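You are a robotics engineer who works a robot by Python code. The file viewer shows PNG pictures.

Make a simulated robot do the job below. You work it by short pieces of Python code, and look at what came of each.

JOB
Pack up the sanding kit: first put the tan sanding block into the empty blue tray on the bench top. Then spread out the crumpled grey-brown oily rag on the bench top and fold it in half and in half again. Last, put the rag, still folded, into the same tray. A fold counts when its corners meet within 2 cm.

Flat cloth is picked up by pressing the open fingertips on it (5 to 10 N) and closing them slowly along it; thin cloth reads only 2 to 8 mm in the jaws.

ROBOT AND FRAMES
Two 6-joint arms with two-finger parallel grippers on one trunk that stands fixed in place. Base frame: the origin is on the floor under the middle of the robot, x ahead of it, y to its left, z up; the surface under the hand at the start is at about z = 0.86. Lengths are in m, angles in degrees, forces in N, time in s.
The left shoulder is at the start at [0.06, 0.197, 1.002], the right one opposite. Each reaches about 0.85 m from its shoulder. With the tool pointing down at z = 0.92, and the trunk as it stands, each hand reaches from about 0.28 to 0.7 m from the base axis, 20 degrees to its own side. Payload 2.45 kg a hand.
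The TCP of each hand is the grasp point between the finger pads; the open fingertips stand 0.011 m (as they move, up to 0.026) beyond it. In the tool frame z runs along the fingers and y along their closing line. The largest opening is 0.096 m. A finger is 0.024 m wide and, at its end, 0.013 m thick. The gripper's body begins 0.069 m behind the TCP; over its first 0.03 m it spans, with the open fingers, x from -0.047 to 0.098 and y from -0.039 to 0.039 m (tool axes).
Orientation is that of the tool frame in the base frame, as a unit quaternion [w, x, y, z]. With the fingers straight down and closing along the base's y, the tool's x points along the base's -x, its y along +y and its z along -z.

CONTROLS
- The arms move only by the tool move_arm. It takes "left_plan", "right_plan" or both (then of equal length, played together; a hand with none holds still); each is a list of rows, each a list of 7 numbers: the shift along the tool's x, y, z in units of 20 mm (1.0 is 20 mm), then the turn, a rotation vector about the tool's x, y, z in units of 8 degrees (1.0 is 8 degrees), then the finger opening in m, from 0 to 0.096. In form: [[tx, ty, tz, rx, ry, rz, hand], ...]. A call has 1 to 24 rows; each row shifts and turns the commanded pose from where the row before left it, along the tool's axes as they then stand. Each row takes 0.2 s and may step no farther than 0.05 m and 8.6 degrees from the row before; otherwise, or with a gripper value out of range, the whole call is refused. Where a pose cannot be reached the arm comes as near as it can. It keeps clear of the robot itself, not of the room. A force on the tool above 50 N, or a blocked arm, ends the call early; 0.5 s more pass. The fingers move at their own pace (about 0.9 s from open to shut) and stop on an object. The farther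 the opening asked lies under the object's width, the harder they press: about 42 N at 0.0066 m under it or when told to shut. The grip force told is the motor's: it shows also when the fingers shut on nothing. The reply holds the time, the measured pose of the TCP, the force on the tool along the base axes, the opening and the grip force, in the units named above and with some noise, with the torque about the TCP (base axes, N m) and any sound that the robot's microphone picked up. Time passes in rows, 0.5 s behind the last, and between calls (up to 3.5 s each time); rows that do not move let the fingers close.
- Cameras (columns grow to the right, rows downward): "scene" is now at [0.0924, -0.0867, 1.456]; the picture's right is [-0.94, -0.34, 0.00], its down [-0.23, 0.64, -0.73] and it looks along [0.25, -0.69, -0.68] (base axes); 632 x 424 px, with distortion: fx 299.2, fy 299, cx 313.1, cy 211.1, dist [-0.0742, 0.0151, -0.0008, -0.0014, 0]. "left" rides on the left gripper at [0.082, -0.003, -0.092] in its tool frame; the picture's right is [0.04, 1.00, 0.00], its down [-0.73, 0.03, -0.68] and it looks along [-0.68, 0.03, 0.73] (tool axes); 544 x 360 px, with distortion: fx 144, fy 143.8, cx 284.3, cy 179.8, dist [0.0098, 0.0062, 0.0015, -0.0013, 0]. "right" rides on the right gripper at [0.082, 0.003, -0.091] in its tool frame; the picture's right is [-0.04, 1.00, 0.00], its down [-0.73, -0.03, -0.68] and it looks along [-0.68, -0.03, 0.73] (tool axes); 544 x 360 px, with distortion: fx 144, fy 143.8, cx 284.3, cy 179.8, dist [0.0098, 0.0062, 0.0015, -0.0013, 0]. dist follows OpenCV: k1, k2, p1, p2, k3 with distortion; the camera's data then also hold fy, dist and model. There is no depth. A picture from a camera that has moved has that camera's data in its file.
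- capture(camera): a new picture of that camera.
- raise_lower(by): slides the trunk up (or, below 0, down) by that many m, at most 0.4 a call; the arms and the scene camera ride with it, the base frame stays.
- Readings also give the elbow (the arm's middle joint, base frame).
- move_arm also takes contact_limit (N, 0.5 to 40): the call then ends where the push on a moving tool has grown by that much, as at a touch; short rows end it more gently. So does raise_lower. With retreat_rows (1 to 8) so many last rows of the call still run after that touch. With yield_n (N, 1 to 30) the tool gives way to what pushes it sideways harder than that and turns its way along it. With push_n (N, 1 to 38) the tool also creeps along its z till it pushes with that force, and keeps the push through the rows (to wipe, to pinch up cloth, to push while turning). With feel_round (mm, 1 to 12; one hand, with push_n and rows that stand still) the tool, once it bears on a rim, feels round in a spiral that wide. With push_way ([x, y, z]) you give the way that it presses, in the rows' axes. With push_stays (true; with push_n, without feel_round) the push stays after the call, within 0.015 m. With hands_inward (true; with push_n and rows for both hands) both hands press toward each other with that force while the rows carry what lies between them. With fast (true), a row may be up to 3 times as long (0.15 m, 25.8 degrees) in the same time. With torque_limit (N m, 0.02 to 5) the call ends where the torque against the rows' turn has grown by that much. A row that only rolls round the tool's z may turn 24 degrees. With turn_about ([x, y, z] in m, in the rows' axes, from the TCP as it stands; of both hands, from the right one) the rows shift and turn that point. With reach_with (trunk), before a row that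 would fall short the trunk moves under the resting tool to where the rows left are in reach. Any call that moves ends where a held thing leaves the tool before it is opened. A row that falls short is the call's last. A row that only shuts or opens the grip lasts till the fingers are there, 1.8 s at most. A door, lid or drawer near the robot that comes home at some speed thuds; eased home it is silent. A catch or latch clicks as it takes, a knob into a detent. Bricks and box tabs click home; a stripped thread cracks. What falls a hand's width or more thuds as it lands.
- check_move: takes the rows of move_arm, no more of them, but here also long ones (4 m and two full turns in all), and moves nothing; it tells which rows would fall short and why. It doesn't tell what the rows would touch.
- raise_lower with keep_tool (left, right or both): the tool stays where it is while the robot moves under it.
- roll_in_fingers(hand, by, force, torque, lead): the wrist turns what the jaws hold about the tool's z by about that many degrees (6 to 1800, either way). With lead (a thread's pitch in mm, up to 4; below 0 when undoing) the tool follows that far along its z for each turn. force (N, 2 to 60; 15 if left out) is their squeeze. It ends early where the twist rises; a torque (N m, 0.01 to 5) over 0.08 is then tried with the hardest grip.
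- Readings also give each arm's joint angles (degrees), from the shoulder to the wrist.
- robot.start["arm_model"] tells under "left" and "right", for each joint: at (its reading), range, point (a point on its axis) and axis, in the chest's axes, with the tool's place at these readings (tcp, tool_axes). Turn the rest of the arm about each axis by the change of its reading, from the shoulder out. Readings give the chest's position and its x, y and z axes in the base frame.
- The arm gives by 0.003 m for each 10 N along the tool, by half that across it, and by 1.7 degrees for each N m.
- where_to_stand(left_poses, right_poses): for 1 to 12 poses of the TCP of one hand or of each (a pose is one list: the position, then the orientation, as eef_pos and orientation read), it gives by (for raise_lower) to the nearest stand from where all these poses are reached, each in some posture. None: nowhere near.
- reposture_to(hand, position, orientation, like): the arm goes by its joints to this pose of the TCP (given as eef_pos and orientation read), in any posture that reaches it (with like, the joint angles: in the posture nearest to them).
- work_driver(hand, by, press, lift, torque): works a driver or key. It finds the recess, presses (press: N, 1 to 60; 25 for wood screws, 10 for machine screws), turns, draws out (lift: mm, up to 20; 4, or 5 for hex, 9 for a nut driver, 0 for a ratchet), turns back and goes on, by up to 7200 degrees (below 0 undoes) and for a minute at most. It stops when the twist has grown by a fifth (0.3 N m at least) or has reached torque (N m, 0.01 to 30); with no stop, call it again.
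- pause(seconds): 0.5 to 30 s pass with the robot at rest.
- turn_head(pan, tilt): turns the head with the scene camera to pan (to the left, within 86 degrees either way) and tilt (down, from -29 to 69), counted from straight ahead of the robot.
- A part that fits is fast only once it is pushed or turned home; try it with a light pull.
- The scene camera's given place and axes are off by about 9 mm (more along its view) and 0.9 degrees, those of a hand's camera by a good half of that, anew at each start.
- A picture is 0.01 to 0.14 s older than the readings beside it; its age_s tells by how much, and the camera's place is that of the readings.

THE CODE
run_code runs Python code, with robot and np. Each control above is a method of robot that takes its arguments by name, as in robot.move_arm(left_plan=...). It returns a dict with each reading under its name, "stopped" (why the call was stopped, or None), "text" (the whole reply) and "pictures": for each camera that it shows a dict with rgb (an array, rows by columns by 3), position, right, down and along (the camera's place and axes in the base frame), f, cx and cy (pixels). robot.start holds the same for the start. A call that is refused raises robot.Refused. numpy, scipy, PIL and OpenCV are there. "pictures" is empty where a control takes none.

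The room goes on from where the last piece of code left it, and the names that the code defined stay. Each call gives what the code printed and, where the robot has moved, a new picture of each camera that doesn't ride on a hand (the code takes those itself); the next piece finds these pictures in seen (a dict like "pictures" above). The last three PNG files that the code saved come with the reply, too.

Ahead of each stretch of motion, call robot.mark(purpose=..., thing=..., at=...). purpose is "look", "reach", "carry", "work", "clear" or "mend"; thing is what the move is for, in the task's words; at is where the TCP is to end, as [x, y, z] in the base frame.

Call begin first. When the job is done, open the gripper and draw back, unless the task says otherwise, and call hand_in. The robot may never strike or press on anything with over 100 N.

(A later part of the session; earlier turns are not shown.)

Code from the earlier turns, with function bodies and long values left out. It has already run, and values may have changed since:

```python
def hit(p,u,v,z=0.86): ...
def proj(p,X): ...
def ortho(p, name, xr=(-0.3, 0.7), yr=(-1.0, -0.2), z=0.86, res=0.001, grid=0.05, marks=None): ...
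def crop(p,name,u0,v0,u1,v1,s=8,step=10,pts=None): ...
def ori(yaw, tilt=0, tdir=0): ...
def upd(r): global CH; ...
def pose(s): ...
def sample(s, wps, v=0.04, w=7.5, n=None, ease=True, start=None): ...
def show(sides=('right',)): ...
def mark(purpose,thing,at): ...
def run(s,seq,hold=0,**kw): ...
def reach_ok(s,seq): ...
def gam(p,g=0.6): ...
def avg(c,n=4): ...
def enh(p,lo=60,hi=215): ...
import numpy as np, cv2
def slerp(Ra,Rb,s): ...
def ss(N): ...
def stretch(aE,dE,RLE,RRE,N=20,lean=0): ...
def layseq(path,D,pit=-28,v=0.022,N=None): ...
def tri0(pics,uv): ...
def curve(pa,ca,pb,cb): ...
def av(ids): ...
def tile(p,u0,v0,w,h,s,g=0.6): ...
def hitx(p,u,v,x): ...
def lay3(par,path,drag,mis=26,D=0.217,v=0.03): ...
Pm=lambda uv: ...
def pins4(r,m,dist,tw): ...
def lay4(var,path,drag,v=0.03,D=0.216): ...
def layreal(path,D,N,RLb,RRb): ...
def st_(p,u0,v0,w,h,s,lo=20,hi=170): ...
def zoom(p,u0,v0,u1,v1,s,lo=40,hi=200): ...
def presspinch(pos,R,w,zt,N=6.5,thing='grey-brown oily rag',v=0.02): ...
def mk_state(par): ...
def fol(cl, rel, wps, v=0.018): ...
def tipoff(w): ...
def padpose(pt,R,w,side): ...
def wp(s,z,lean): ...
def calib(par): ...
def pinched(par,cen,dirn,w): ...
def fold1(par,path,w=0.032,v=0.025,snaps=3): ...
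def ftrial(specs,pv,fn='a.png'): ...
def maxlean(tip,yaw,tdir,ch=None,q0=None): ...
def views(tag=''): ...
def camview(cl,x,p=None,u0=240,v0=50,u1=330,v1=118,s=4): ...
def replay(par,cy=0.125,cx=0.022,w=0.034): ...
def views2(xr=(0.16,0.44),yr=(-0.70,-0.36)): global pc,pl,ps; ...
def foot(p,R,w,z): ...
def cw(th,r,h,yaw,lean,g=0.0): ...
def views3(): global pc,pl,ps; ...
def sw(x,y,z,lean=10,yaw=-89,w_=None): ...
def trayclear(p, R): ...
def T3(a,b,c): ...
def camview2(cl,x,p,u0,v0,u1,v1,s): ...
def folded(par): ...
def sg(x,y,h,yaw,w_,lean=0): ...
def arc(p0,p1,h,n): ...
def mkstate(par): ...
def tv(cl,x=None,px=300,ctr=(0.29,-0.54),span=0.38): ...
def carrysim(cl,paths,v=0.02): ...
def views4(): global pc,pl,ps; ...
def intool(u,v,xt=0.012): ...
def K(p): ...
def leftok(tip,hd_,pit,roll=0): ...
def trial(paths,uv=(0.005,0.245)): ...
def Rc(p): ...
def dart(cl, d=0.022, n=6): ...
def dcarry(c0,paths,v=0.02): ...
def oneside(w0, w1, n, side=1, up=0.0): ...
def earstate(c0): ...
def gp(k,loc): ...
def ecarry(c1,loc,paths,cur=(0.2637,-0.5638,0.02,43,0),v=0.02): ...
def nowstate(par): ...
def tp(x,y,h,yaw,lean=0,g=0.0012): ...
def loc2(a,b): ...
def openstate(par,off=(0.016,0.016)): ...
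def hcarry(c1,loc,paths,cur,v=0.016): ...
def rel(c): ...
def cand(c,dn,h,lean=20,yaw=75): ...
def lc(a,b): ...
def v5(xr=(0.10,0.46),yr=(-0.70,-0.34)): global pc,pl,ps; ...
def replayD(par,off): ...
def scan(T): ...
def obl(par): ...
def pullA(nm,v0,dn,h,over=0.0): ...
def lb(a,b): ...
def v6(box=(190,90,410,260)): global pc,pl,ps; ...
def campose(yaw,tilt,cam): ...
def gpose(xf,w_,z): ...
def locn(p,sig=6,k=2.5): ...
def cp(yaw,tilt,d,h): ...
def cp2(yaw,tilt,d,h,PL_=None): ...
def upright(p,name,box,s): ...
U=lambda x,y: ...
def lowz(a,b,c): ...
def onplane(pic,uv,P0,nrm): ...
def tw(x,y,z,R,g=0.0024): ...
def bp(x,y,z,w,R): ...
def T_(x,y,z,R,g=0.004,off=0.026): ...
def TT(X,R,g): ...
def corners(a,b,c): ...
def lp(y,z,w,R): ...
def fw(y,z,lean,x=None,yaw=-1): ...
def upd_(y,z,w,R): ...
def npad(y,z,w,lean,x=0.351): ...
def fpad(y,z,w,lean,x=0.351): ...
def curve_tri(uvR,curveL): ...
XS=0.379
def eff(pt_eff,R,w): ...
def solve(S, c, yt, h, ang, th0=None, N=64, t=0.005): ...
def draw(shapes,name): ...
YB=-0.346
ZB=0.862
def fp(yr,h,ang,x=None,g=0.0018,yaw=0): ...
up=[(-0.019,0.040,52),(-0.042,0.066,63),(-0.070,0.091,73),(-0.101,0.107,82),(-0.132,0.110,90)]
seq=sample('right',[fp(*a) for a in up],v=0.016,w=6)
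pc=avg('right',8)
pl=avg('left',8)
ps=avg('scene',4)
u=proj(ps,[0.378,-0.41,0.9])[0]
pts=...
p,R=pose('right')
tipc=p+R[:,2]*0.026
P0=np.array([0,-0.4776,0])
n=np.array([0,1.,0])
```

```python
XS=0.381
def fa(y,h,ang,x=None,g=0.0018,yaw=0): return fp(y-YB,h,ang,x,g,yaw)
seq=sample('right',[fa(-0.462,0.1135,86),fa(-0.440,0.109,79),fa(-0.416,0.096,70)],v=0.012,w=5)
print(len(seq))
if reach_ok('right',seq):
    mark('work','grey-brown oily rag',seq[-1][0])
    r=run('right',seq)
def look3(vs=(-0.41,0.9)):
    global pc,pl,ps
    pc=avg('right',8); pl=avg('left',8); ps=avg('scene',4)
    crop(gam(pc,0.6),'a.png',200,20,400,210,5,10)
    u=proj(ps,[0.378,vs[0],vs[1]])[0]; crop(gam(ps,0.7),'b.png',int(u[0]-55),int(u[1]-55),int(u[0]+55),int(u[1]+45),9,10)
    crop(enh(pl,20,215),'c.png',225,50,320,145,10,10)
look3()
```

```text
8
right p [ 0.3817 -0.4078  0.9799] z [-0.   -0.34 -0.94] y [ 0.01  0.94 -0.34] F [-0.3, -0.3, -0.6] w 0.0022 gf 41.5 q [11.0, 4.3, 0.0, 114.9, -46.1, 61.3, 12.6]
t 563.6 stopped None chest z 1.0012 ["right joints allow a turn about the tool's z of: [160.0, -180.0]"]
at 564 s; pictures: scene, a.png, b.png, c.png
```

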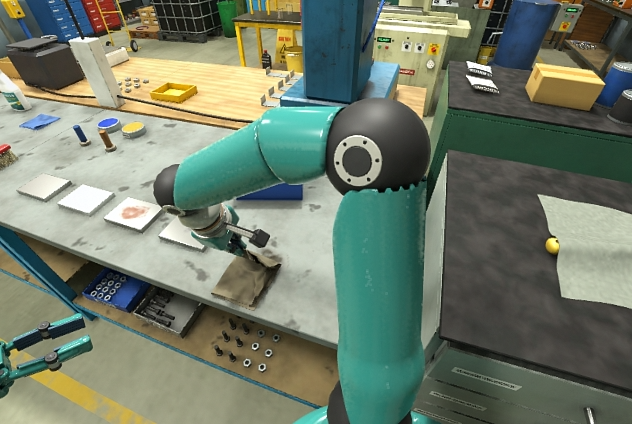

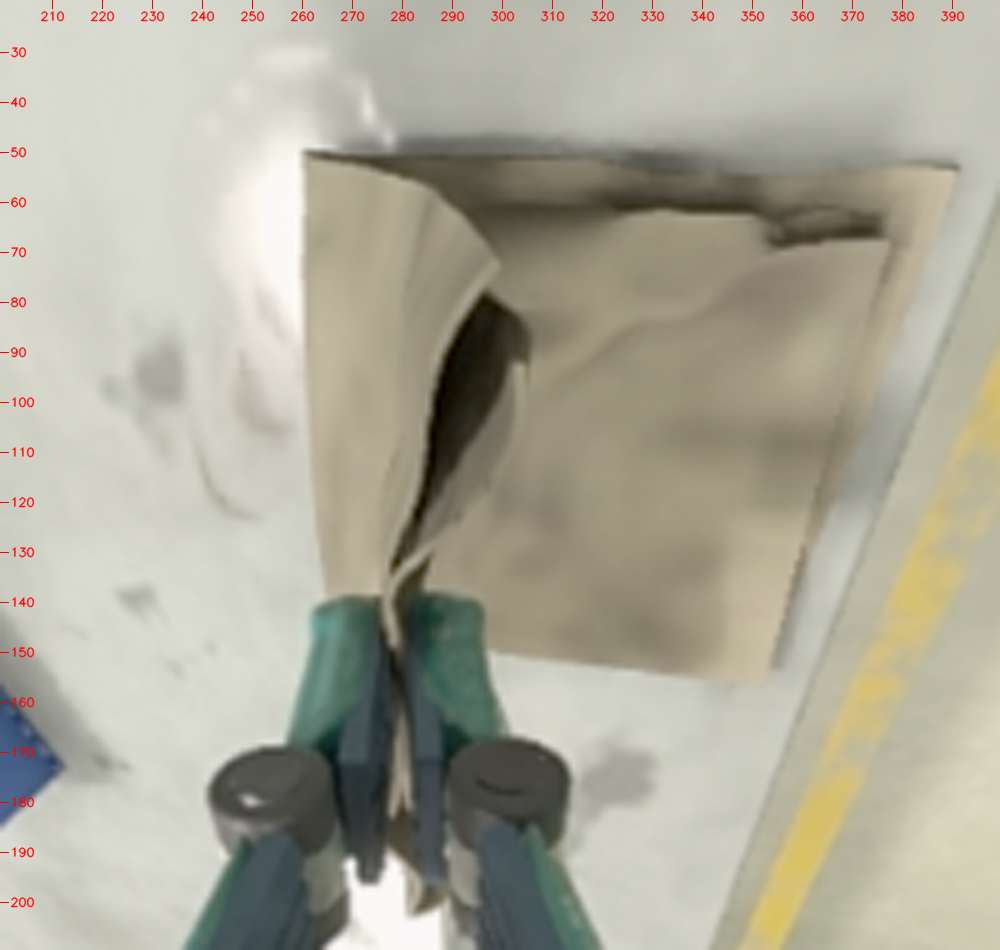

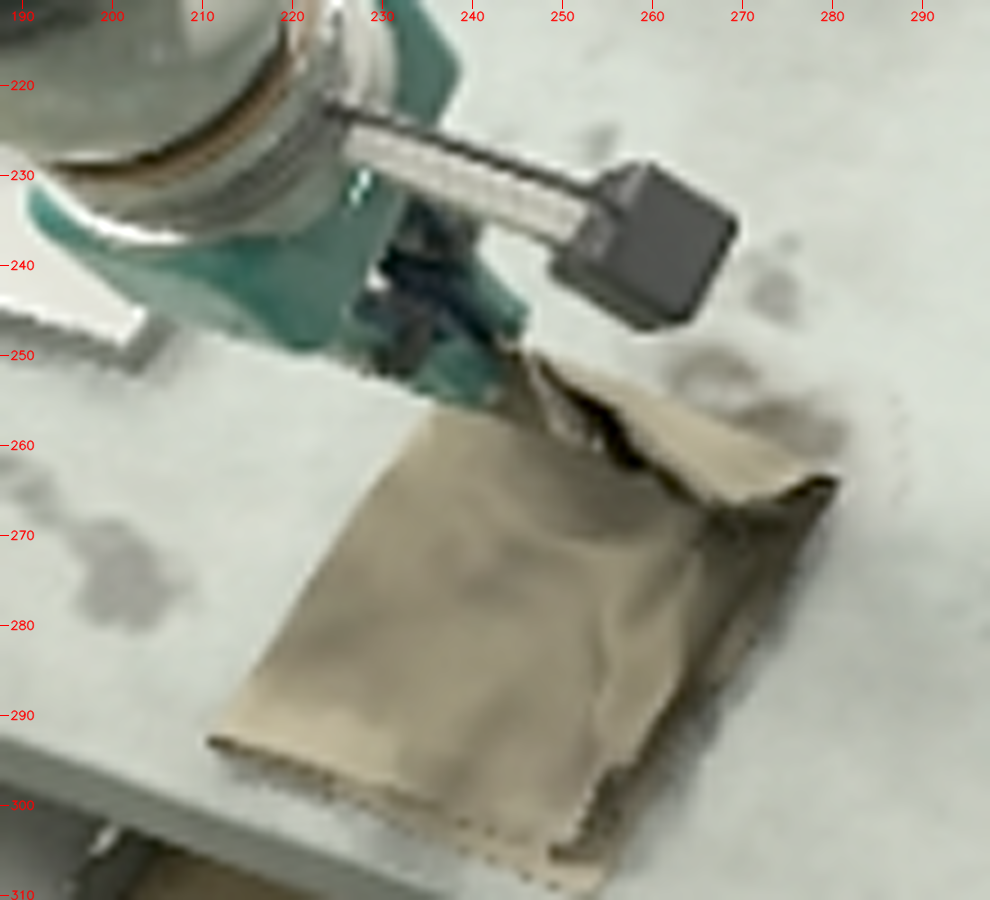

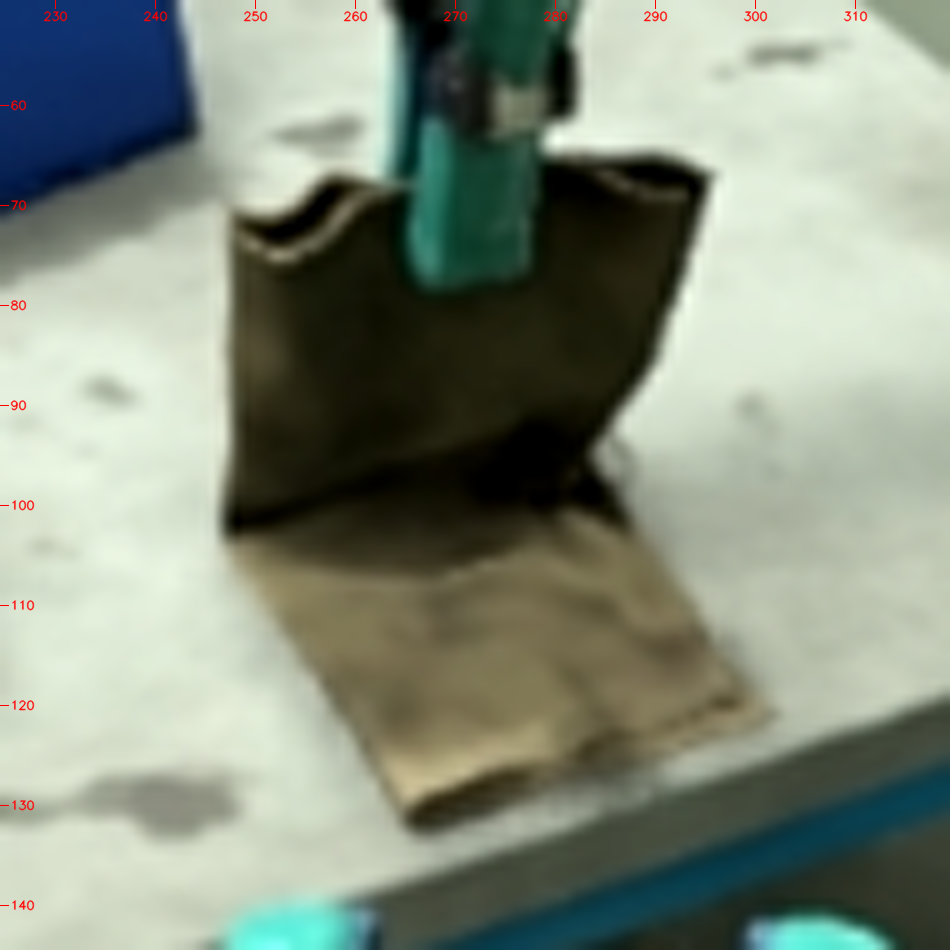

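```python
print('crease -x',T3((260,50),(280.5,264),None), hit(pc,260,50,0.868).round(4))
print('hinge +x L',hit(pl,247,102.5,0.864).round(4))
print('B',hit(pc,391.5,53,0.863).round(4),'A',hit(pc,377.5,67,0.867).round(4),'K1',hit(pc,353,157,0.865).round(4))
print('C',T3((299.5,72),None,(295.5,67)),T3((299.5,72),(266,267),(295.5,67)))
print('K2',T3((285,203),None,(248,71)))
```

```text
crease -x ([0.317, -0.471, 0.861], np.float64(0.0015)) [ 0.3161 -0.4693  0.868 ]
hinge +x L [ 0.4332 -0.4783  0.864 ]
B [ 0.3235 -0.3417  0.863 ] A [ 0.3326 -0.3497  0.867 ] K1 [ 0.4329 -0.3445  0.865 ]
C ([0.325, -0.399, 0.966], np.float64(0.001)) ([0.319, -0.401, 0.957], np.float64(0.0135))
K2 ([0.435, -0.411, 0.971], np.float64(0.0011))
at 564 s; pictures: none, as the robot has not moved
```

```python
def arc(th,Rr,ang,yc=-0.470): return fa(yc+Rr*np.cos(np.radians(th)),0.002+Rr*np.sin(np.radians(th)),ang)
seq=sample('right',[arc(50,0.107,62),arc(40,0.1065,53),arc(29,0.1065,43)],v=0.012,w=5)
print(len(seq))
if reach_ok('right',seq):
    mark('work','grey-brown oily rag',seq[-1][0])
    r=run('right',seq)
look3()
```

```text
8
right p [ 0.3809 -0.36    0.932 ] z [ 0.   -0.73 -0.68] y [ 0.    0.68 -0.73] F [0.2, -0.5, -0.3] w 0.0022 gf 41.6 q [-4.8, 19.1, 0.0, 130.0, -74.0, 72.7, 57.7]
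t 565.8 stopped None chest z 1.0012 ["right joints allow a turn about the tool's z of: [110.0, -230.0]"]
at 566 s; pictures: scene, a.png, b.png, c.png
```

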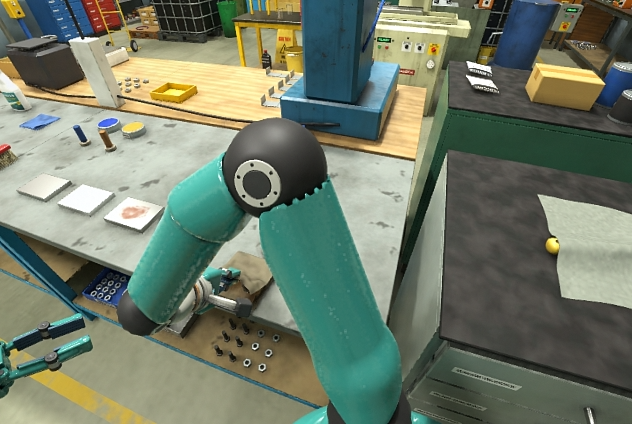

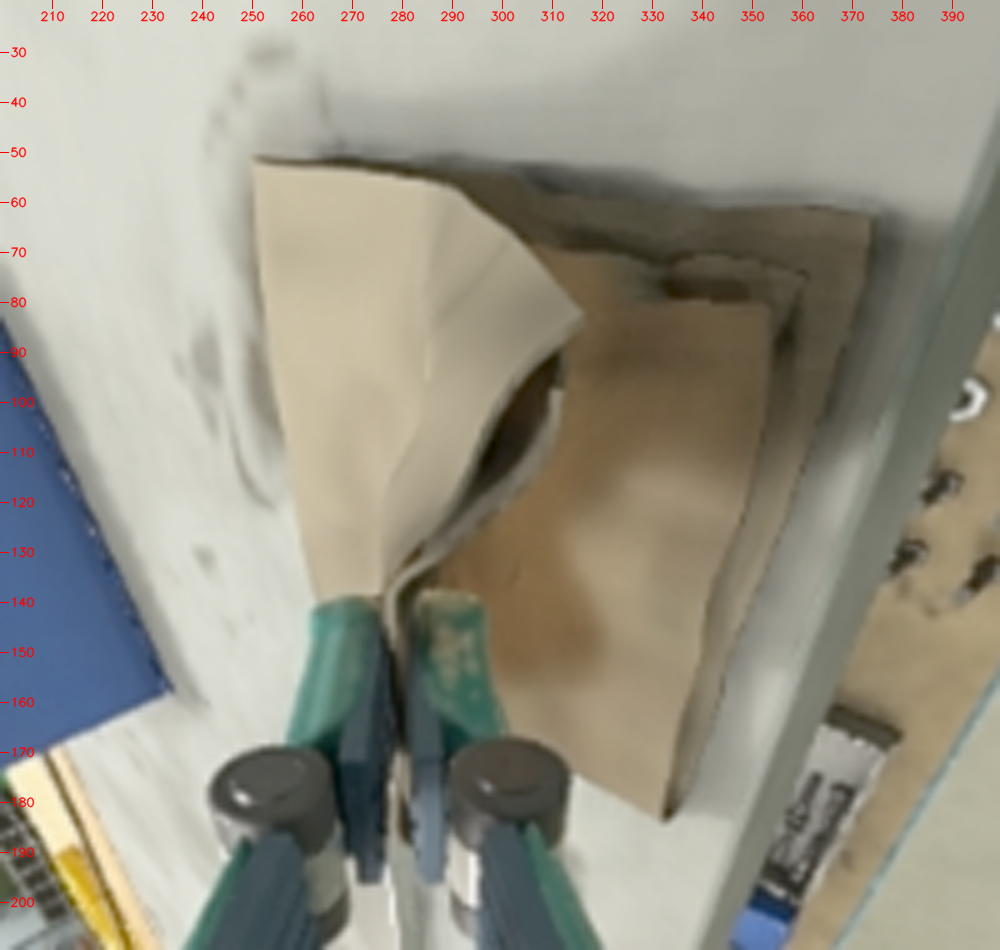

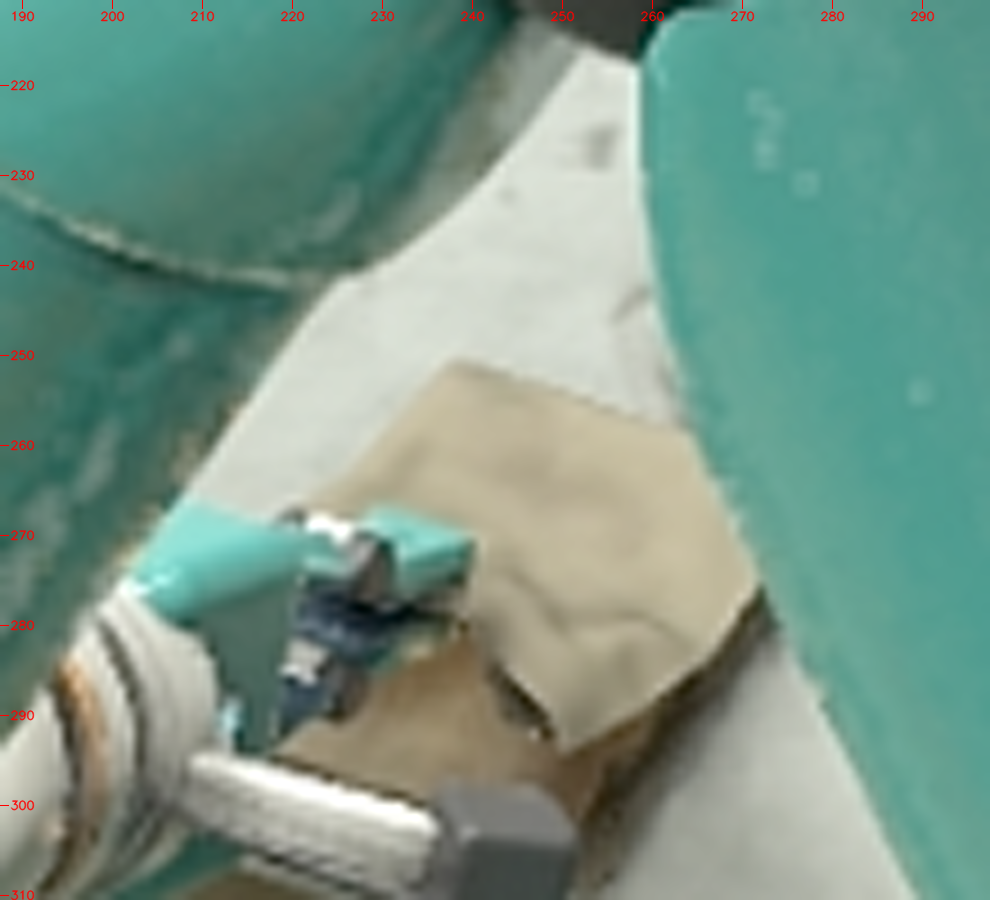

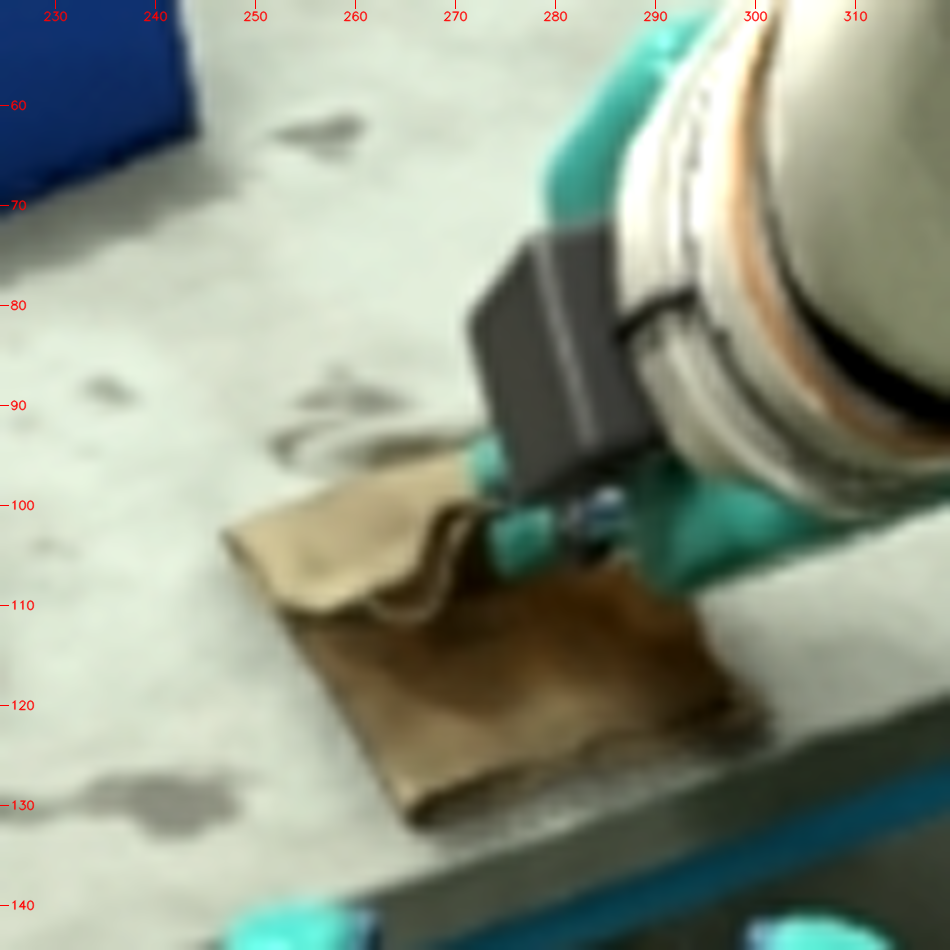

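```python
print('crease -x',hit(pc,250,51,0.866).round(4))
print('hinge +x',T3(None,(238.5,250.5),(247,103)),hit(pl,247,103,0.864).round(4))
print('B',hit(pc,374,63,0.863).round(4),'A',hit(pc,360,74,0.865).round(4),hit(pc,353,80,0.868).round(4),'K1',hit(pc,333,184,0.865).round(4))
print('C',T3((316.5,82.5),(250.5,294.5),None),'D',T3((311,97),(247,292),None))
crop(gam(pc,0.5),'a.png',290,50,385,130,10,5)
```

```text
crease -x [ 0.3167 -0.4761  0.866 ]
hinge +x ([0.434, -0.473, 0.864], np.float64(0.0021)) [ 0.4342 -0.476   0.864 ]
B [ 0.3243 -0.3426  0.863 ] A [ 0.3299 -0.3488  0.865 ] [ 0.3331 -0.3512  0.868 ] K1 [ 0.4343 -0.3469  0.865 ]
C ([0.327, -0.349, 0.911], np.float64(0.0019)) D ([0.333, -0.347, 0.919], np.float64(0.001))
at 566 s; pictures: a.png
```

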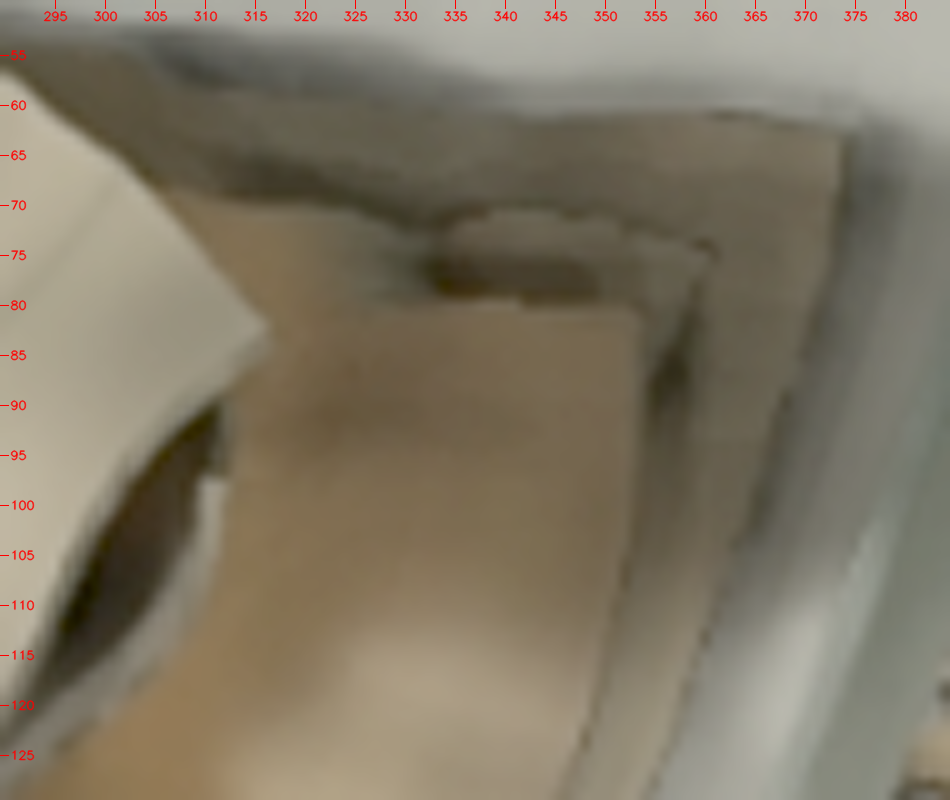

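```python
seq=sample('right',[arc(21,0.1055,52),arc(12.5,0.105,60)],v=0.009,w=4.5)
print(len(seq),round(lowz(*seq[-1]),4),seq[-1][0].round(4))
if reach_ok('right',seq):
    mark('work','grey-brown oily rag',seq[-1][0])
    r=run('right',seq)
look3((-0.40,0.87))
```

```text
6 0.8775 [ 0.381  -0.3558  0.9069]
right p [ 0.3801 -0.3549  0.9063] z [-0.   -0.5  -0.87] y [-0.01  0.87 -0.5 ] F [0.3, -0.3, 1.0] w 0.0022 gf 42.1 q [2.1, 14.8, 0.0, 128.0, -64.1, 58.1, 44.1]
t 567.3 stopped None chest z 1.0012 ["right joints allow a turn about the tool's z of: [120.0, -210.0]"]
at 567 s; pictures: scene, a.png, b.png, c.png
```

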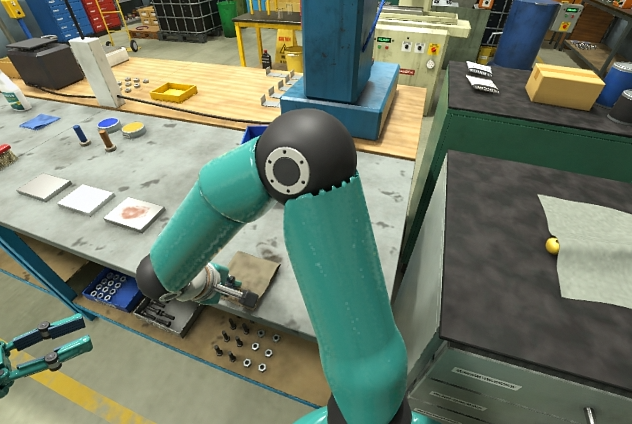

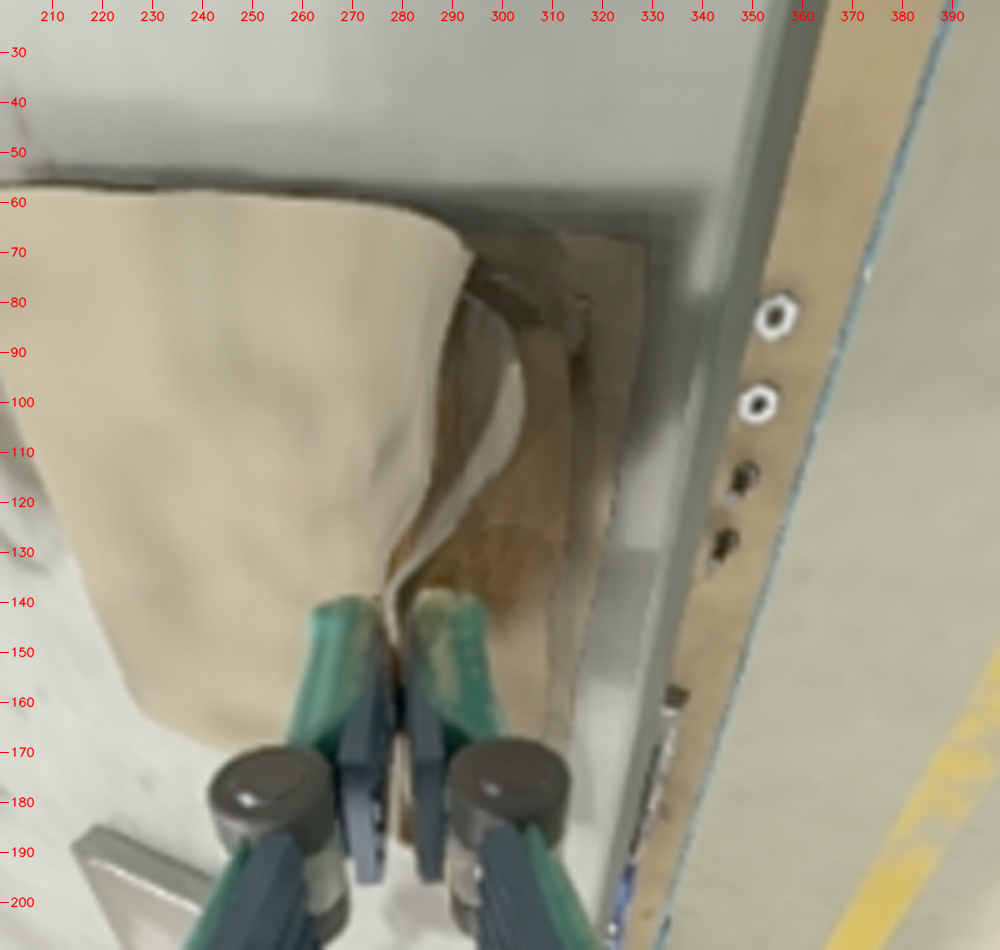

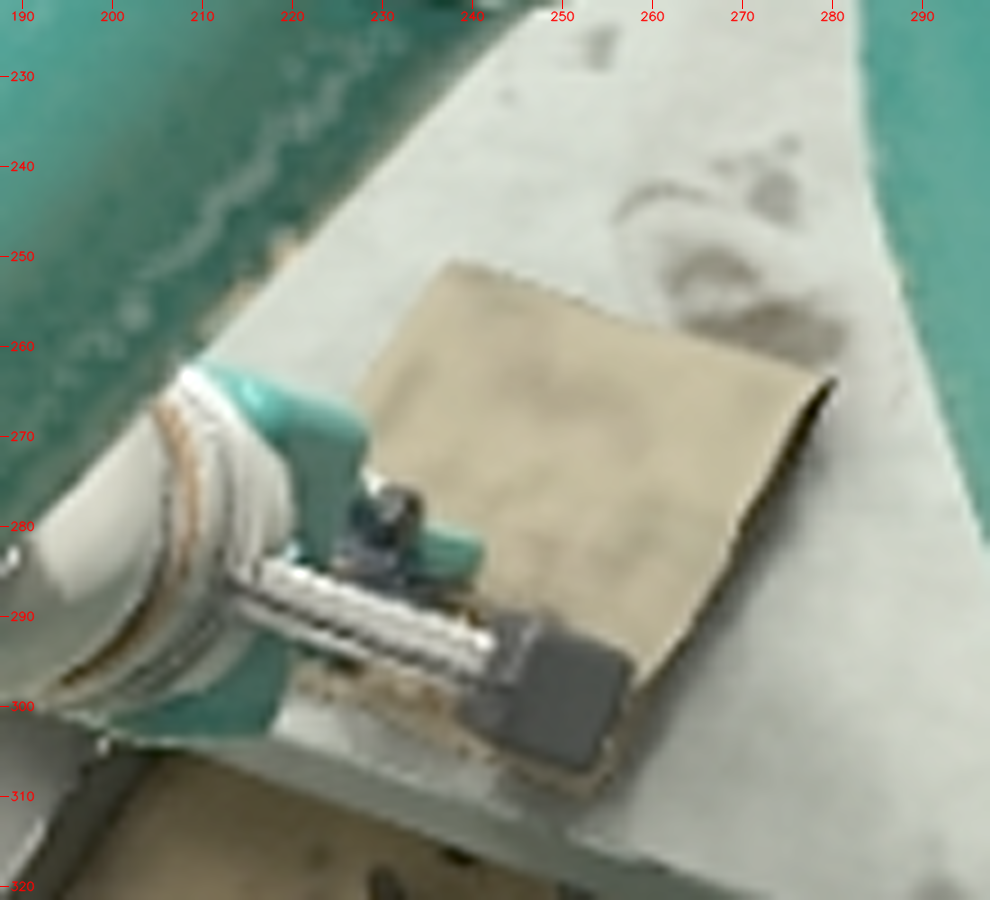

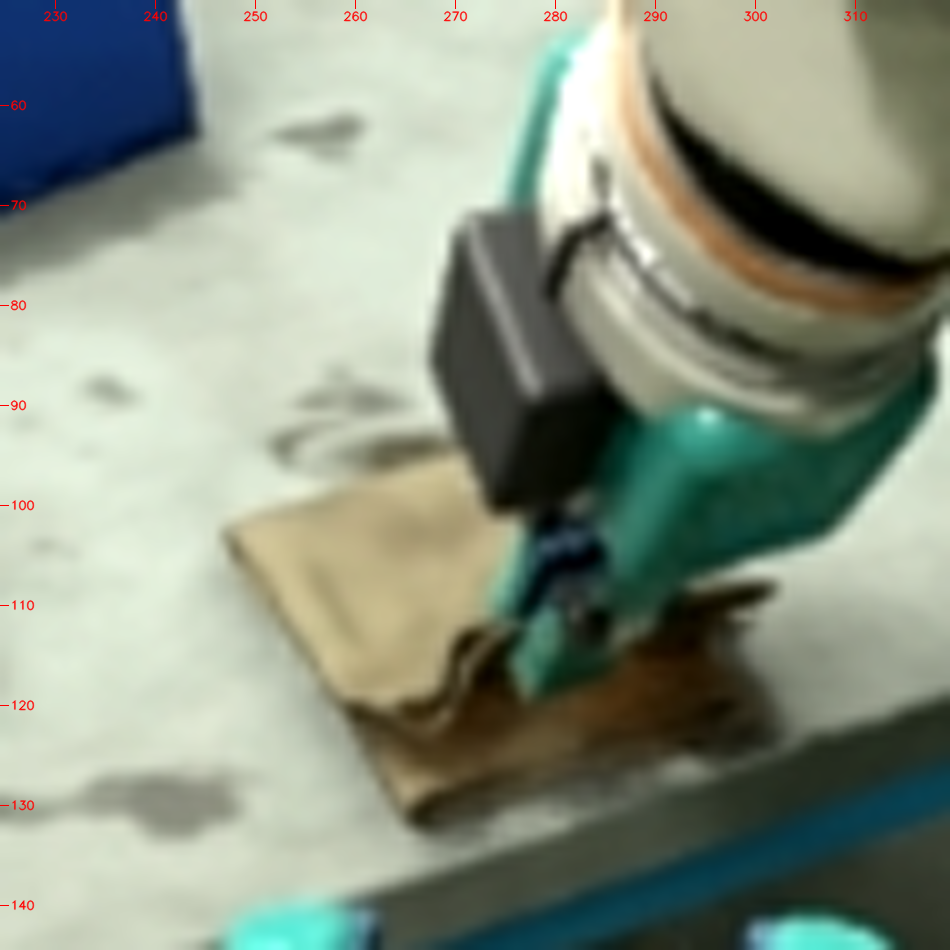

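```python
print('C',T3((294.5,70.5),None,(302,108)),'D',T3((302,92),None,(299,112)))
print('K2',hit(pl,259,120,0.88).round(4),hit(pl,259,120,0.89).round(4))
print('B',hit(pc,329,68,0.863).round(4),'A',hit(pc,312,85,0.867).round(4))
print('crease',hit(ps,280.5,263.5,0.866).round(4),hit(ps,238,250.5,0.866).round(4))
```

```text
C ([0.324, -0.352, 0.893], np.float64(0.0018)) D ([0.334, -0.349, 0.887], np.float64(0.0012))
K2 [ 0.438  -0.3738  0.88  ] [ 0.4419 -0.3617  0.89  ]
B [ 0.324  -0.3407  0.863 ] A [ 0.3329 -0.3497  0.867 ]
crease [ 0.3159 -0.4675  0.866 ] [ 0.432  -0.4688  0.866 ]
at 567 s; pictures: none, as the robot has not moved
```

```python
p,R=pose('right')
R28=ori(0,28,-90)
seq=[(p+np.array([0,0.0005,0.001]),R,0.008),(p+np.array([0,0.003,0.002]),R,0.018),(p+np.array([0,0.007,0.004]),R28,0.028),(p+np.array([0,0.012,0.006]),R28,0.036),(p+np.array([0,0.018,0.008]),R28,0.036),(p+np.array([0,0.022,0.009]),R28,0.036)]
for s_ in seq: print(corners(*s_)[:,1:].round(4).tolist())
mark('clear','grey-brown oily rag',seq[-1][0])
r=run('right',seq)
look3((-0.40,0.87))
```

```text
[[-0.3707, 0.8869], [-0.382, 0.8934], [-0.3637, 0.883], [-0.3524, 0.8765]]
[[-0.3724, 0.8907], [-0.3836, 0.8971], [-0.3567, 0.8817], [-0.3455, 0.8753]]
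[[-0.3719, 0.895], [-0.3834, 0.9011], [-0.3472, 0.8818], [-0.3357, 0.8757]]
[[-0.3702, 0.8994], [-0.3816, 0.9055], [-0.3384, 0.8825], [-0.3269, 0.8763]]
[[-0.3642, 0.9014], [-0.3756, 0.9075], [-0.3324, 0.8845], [-0.3209, 0.8783]]
[[-0.3602, 0.9024], [-0.3716, 0.9085], [-0.3284, 0.8855], [-0.3169, 0.8793]]
right p [ 0.3808 -0.3344  0.9151] z [ 0.   -0.47 -0.88] y [ 0.01  0.88 -0.47] F [-0.1, 0.0, -0.3] w 0.0363 gf 0.0 q [-1.4, 13.8, 0.0, 128.0, -60.3, 59.0, 44.5]
t 568.9 stopped None chest z 1.0012 ["right joints allow a turn about the tool's z of: [120.0, -210.0]"]
at 569 s; pictures: scene, a.png, b.png, c.png
```

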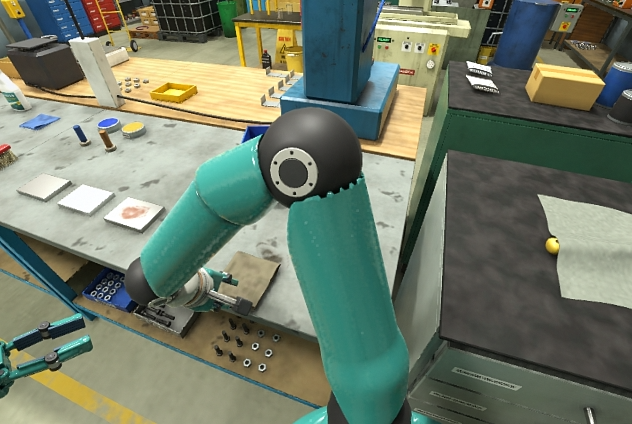

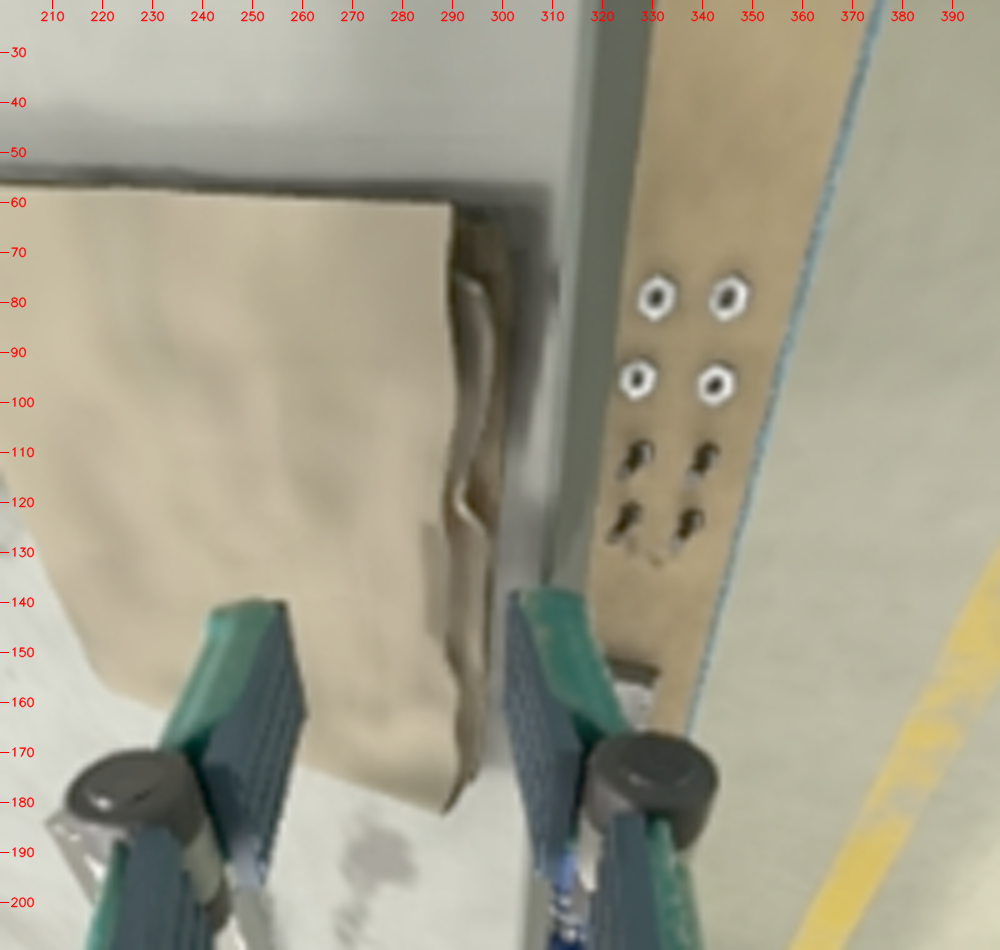

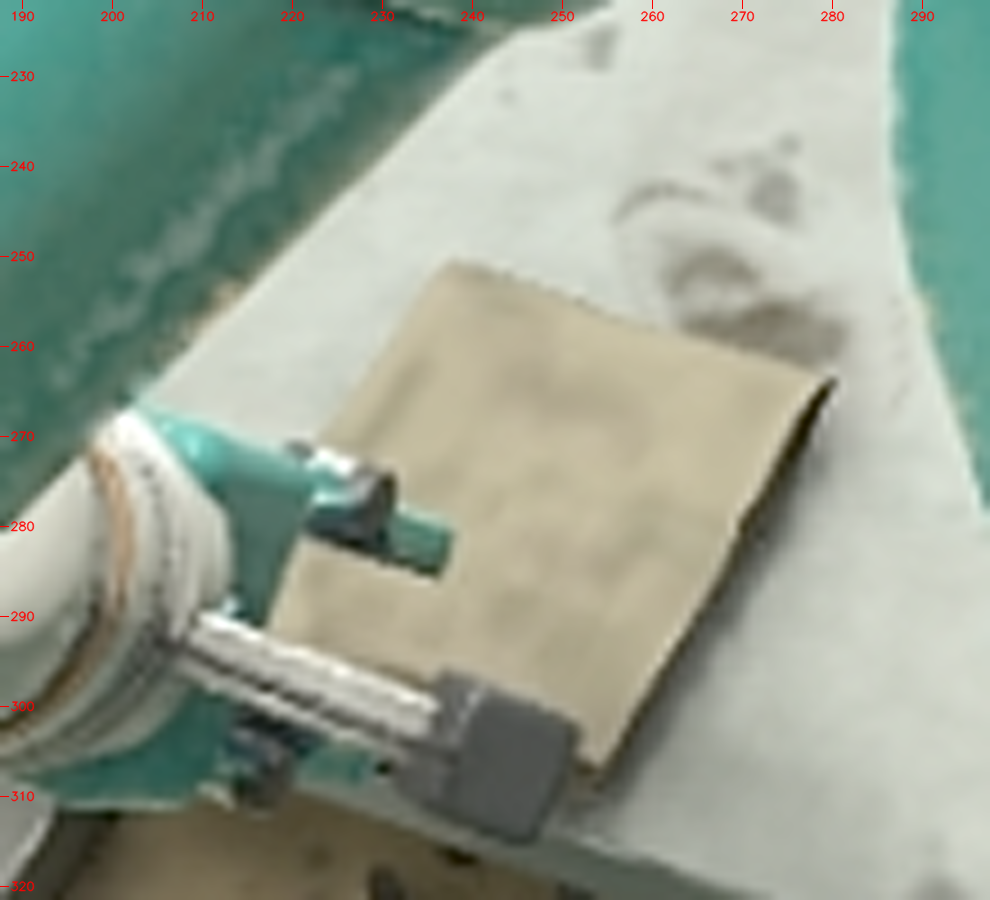

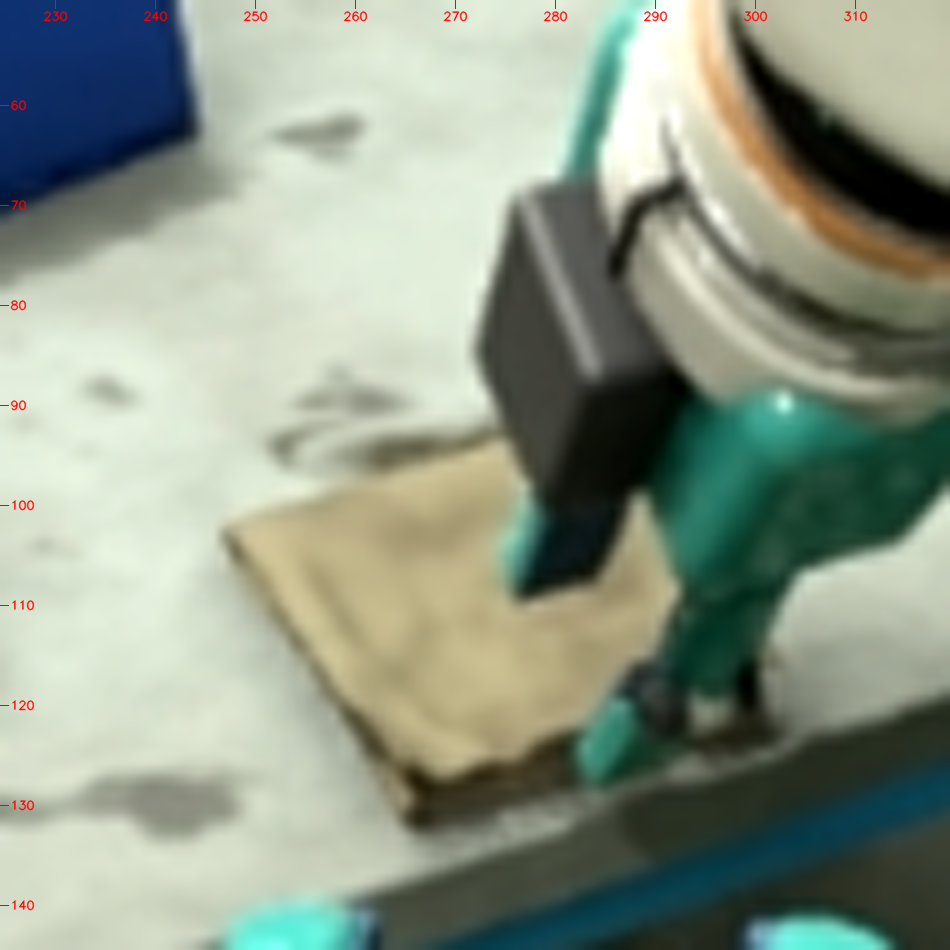

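```python
pc=avg('right',16); pl=avg('left',12); ps=avg('scene',8)
crop(enh(gam(pc,0.5),60,215),'a.png',270,45,320,110,15,5)
crop(enh(gam(pl,0.6),20,215),'b.png',280,100,312,132,28,2)
crop(enh(gam(ps,0.6),40,220),'c.png',238,285,272,318,28,2)
print(T3((290,60.5),(254,307),None),T3((290,60.5),None,(302.5,114.5)),hit(pc,301,65,0.863))
```

```text
([0.322, -0.344, 0.871], np.float64(0.0013)) ([0.323, -0.344, 0.879], np.float64(0.0029)) [ 0.32535255 -0.33991638  0.863     ]
at 569 s; pictures: a.png, b.png, c.png
```

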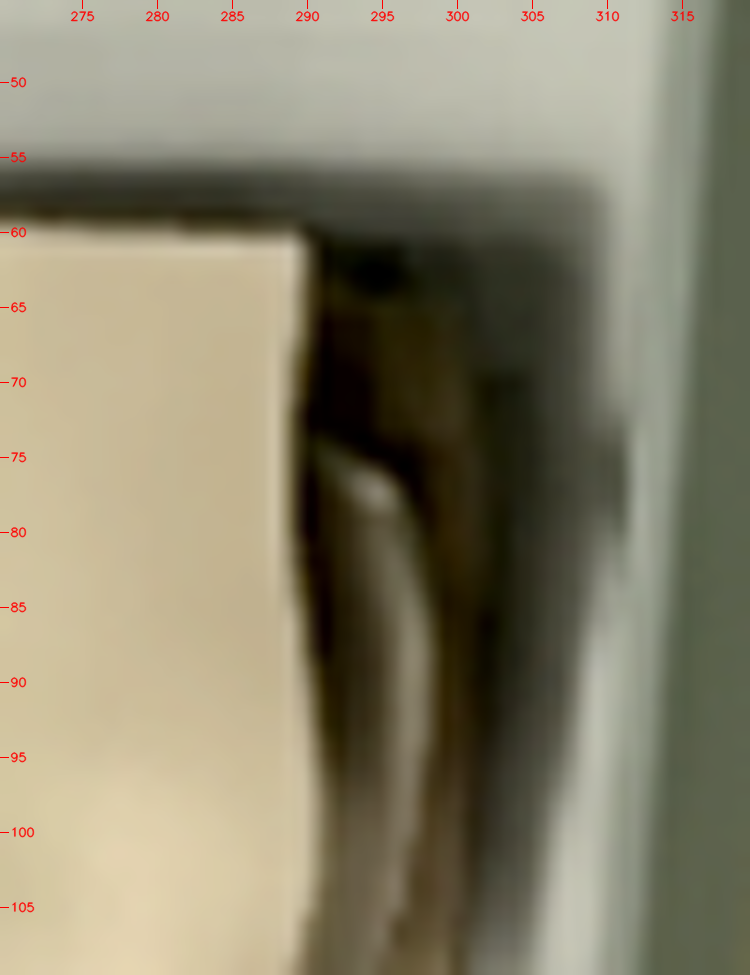

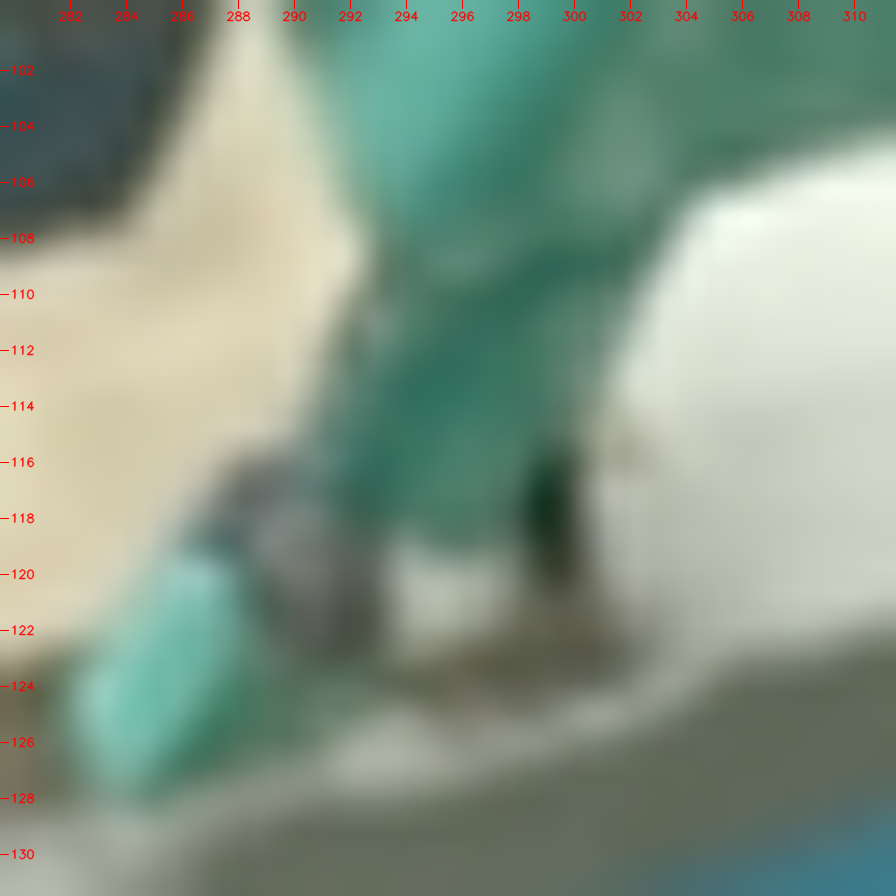

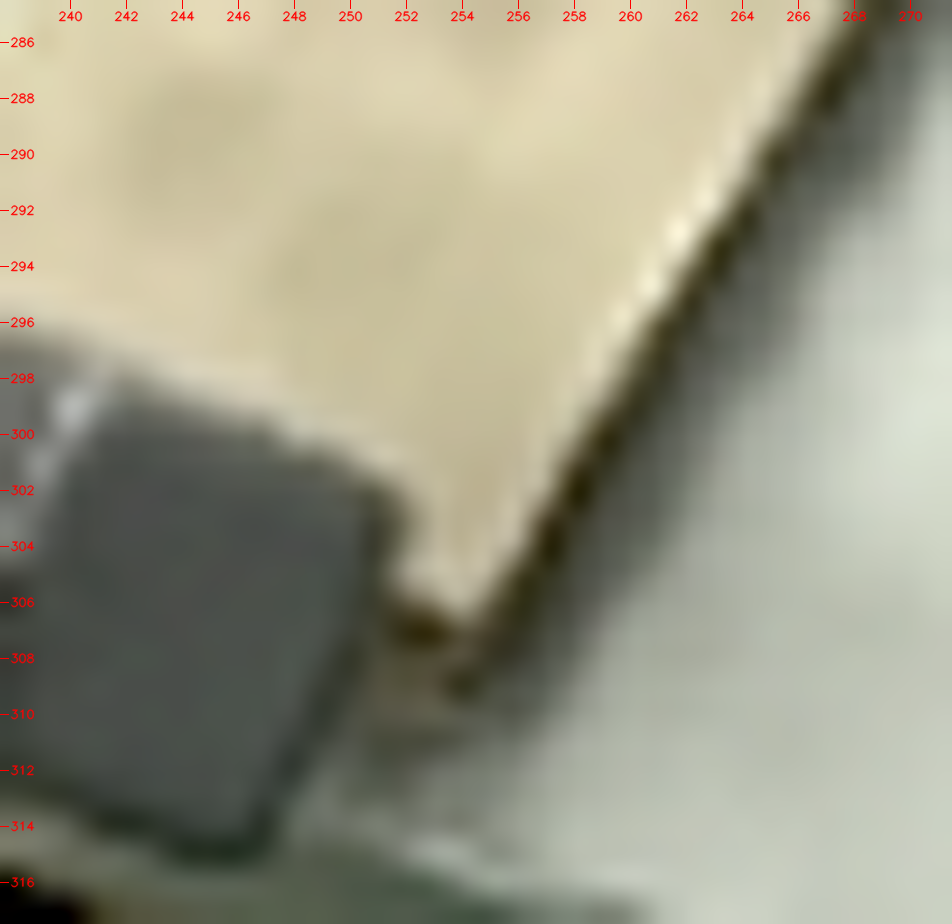

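```python
XS=0.379
R35=ori(0,35,-90)
W=0.064
wps=[upd_(-0.369,0.893,0.054,ori(0,32,-90)),upd_(-0.376,0.880,W,R35),upd_(-0.376,0.8695,W,R35)]
seq=sample('right',wps,v=0.009,w=5)
for s_ in seq: print(corners(*s_)[:,1:].round(4).tolist(),round(s_[2],4))
print(reach_ok('right',seq))
```

```text
[[-0.3638, 0.8995], [-0.3752, 0.9058], [-0.3282, 0.8796], [-0.3168, 0.8732]] 0.0408
[[-0.3673, 0.8951], [-0.3785, 0.9018], [-0.3248, 0.8695], [-0.3137, 0.8628]] 0.0496
[[-0.3703, 0.89], [-0.3812, 0.897], [-0.323, 0.8597], [-0.312, 0.8527]] 0.0562
[[-0.374, 0.8844], [-0.3847, 0.8917], [-0.3237, 0.8505], [-0.3129, 0.8433]] 0.0606
[[-0.376, 0.8781], [-0.3866, 0.8856], [-0.3236, 0.8414], [-0.3129, 0.8339]] 0.064
[[-0.376, 0.8721], [-0.3866, 0.8795], [-0.3236, 0.8354], [-0.3129, 0.8279]] 0.064
[[-0.376, 0.8695], [-0.3866, 0.877], [-0.3236, 0.8328], [-0.3129, 0.8253]] 0.064
True
at 569 s; pictures: scene
```

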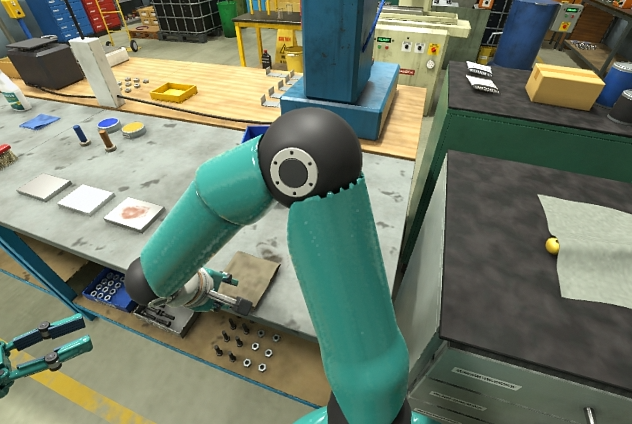

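```python
seq=[(a,b,w) for (a,b,_),w in zip(seq,(0.05,W,W,W,W,W,W))]
mark('reach','grey-brown oily rag',seq[-1][0])
r=run('right',seq,contact_limit=6)
if not r['bad']:
    p,R=pose('right')
    dy=np.array([0,0,0,0.003,0.007,0.008,0.008,0.006,0.003])
    rows=[[*(R.T@np.array([0,d,0])/0.02),0,0,0,W] for d in dy]
    rows=[[float(x) for x in rw] for rw in rows]
    mark('work','grey-brown oily rag',p+np.array([0,0.035,0]))
    r=upd(robot.move_arm(right_plan=rows,push_n=3.5,push_way=[float(x) for x in R.T@np.array([0,0,-1.])])); show()
    p,R=pose('right'); print(corners(p,R,W).round(4))
look3((-0.37,0.87))
```

```text
right p [ 0.3791 -0.338   0.8688] z [-0.   -0.57 -0.82] y [-0.01  0.82 -0.57] F [1.4, 1.1, -0.4] w 0.0646 gf 0.1 q [-0.7, 23.1, 0.0, 131.3, -72.3, 59.1, 59.4]
t 571.2 stopped None chest z 1.0012 ["right joints allow a turn about the tool's z of: [110.0, -230.0]"]
right p [ 0.3792 -0.3031  0.8605] z [-0.   -0.57 -0.82] y [-0.    0.82 -0.57] F [0.3, -0.7, 1.9] w 0.0646 gf 0.7 q [-6.3, 26.6, 0.0, 131.5, -69.8, 60.3, 64.3]
t 573.4 stopped None chest z 1.0012 ["right joints allow a turn about the tool's z of: [100.0, -230.0]"]
[[ 0.3792 -0.341   0.8621]
 [ 0.3793 -0.3517  0.8696]
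 [ 0.379  -0.2886  0.8254]
 [ 0.379  -0.278   0.8179]]
at 573 s; pictures: scene, a.png, b.png, c.png
```

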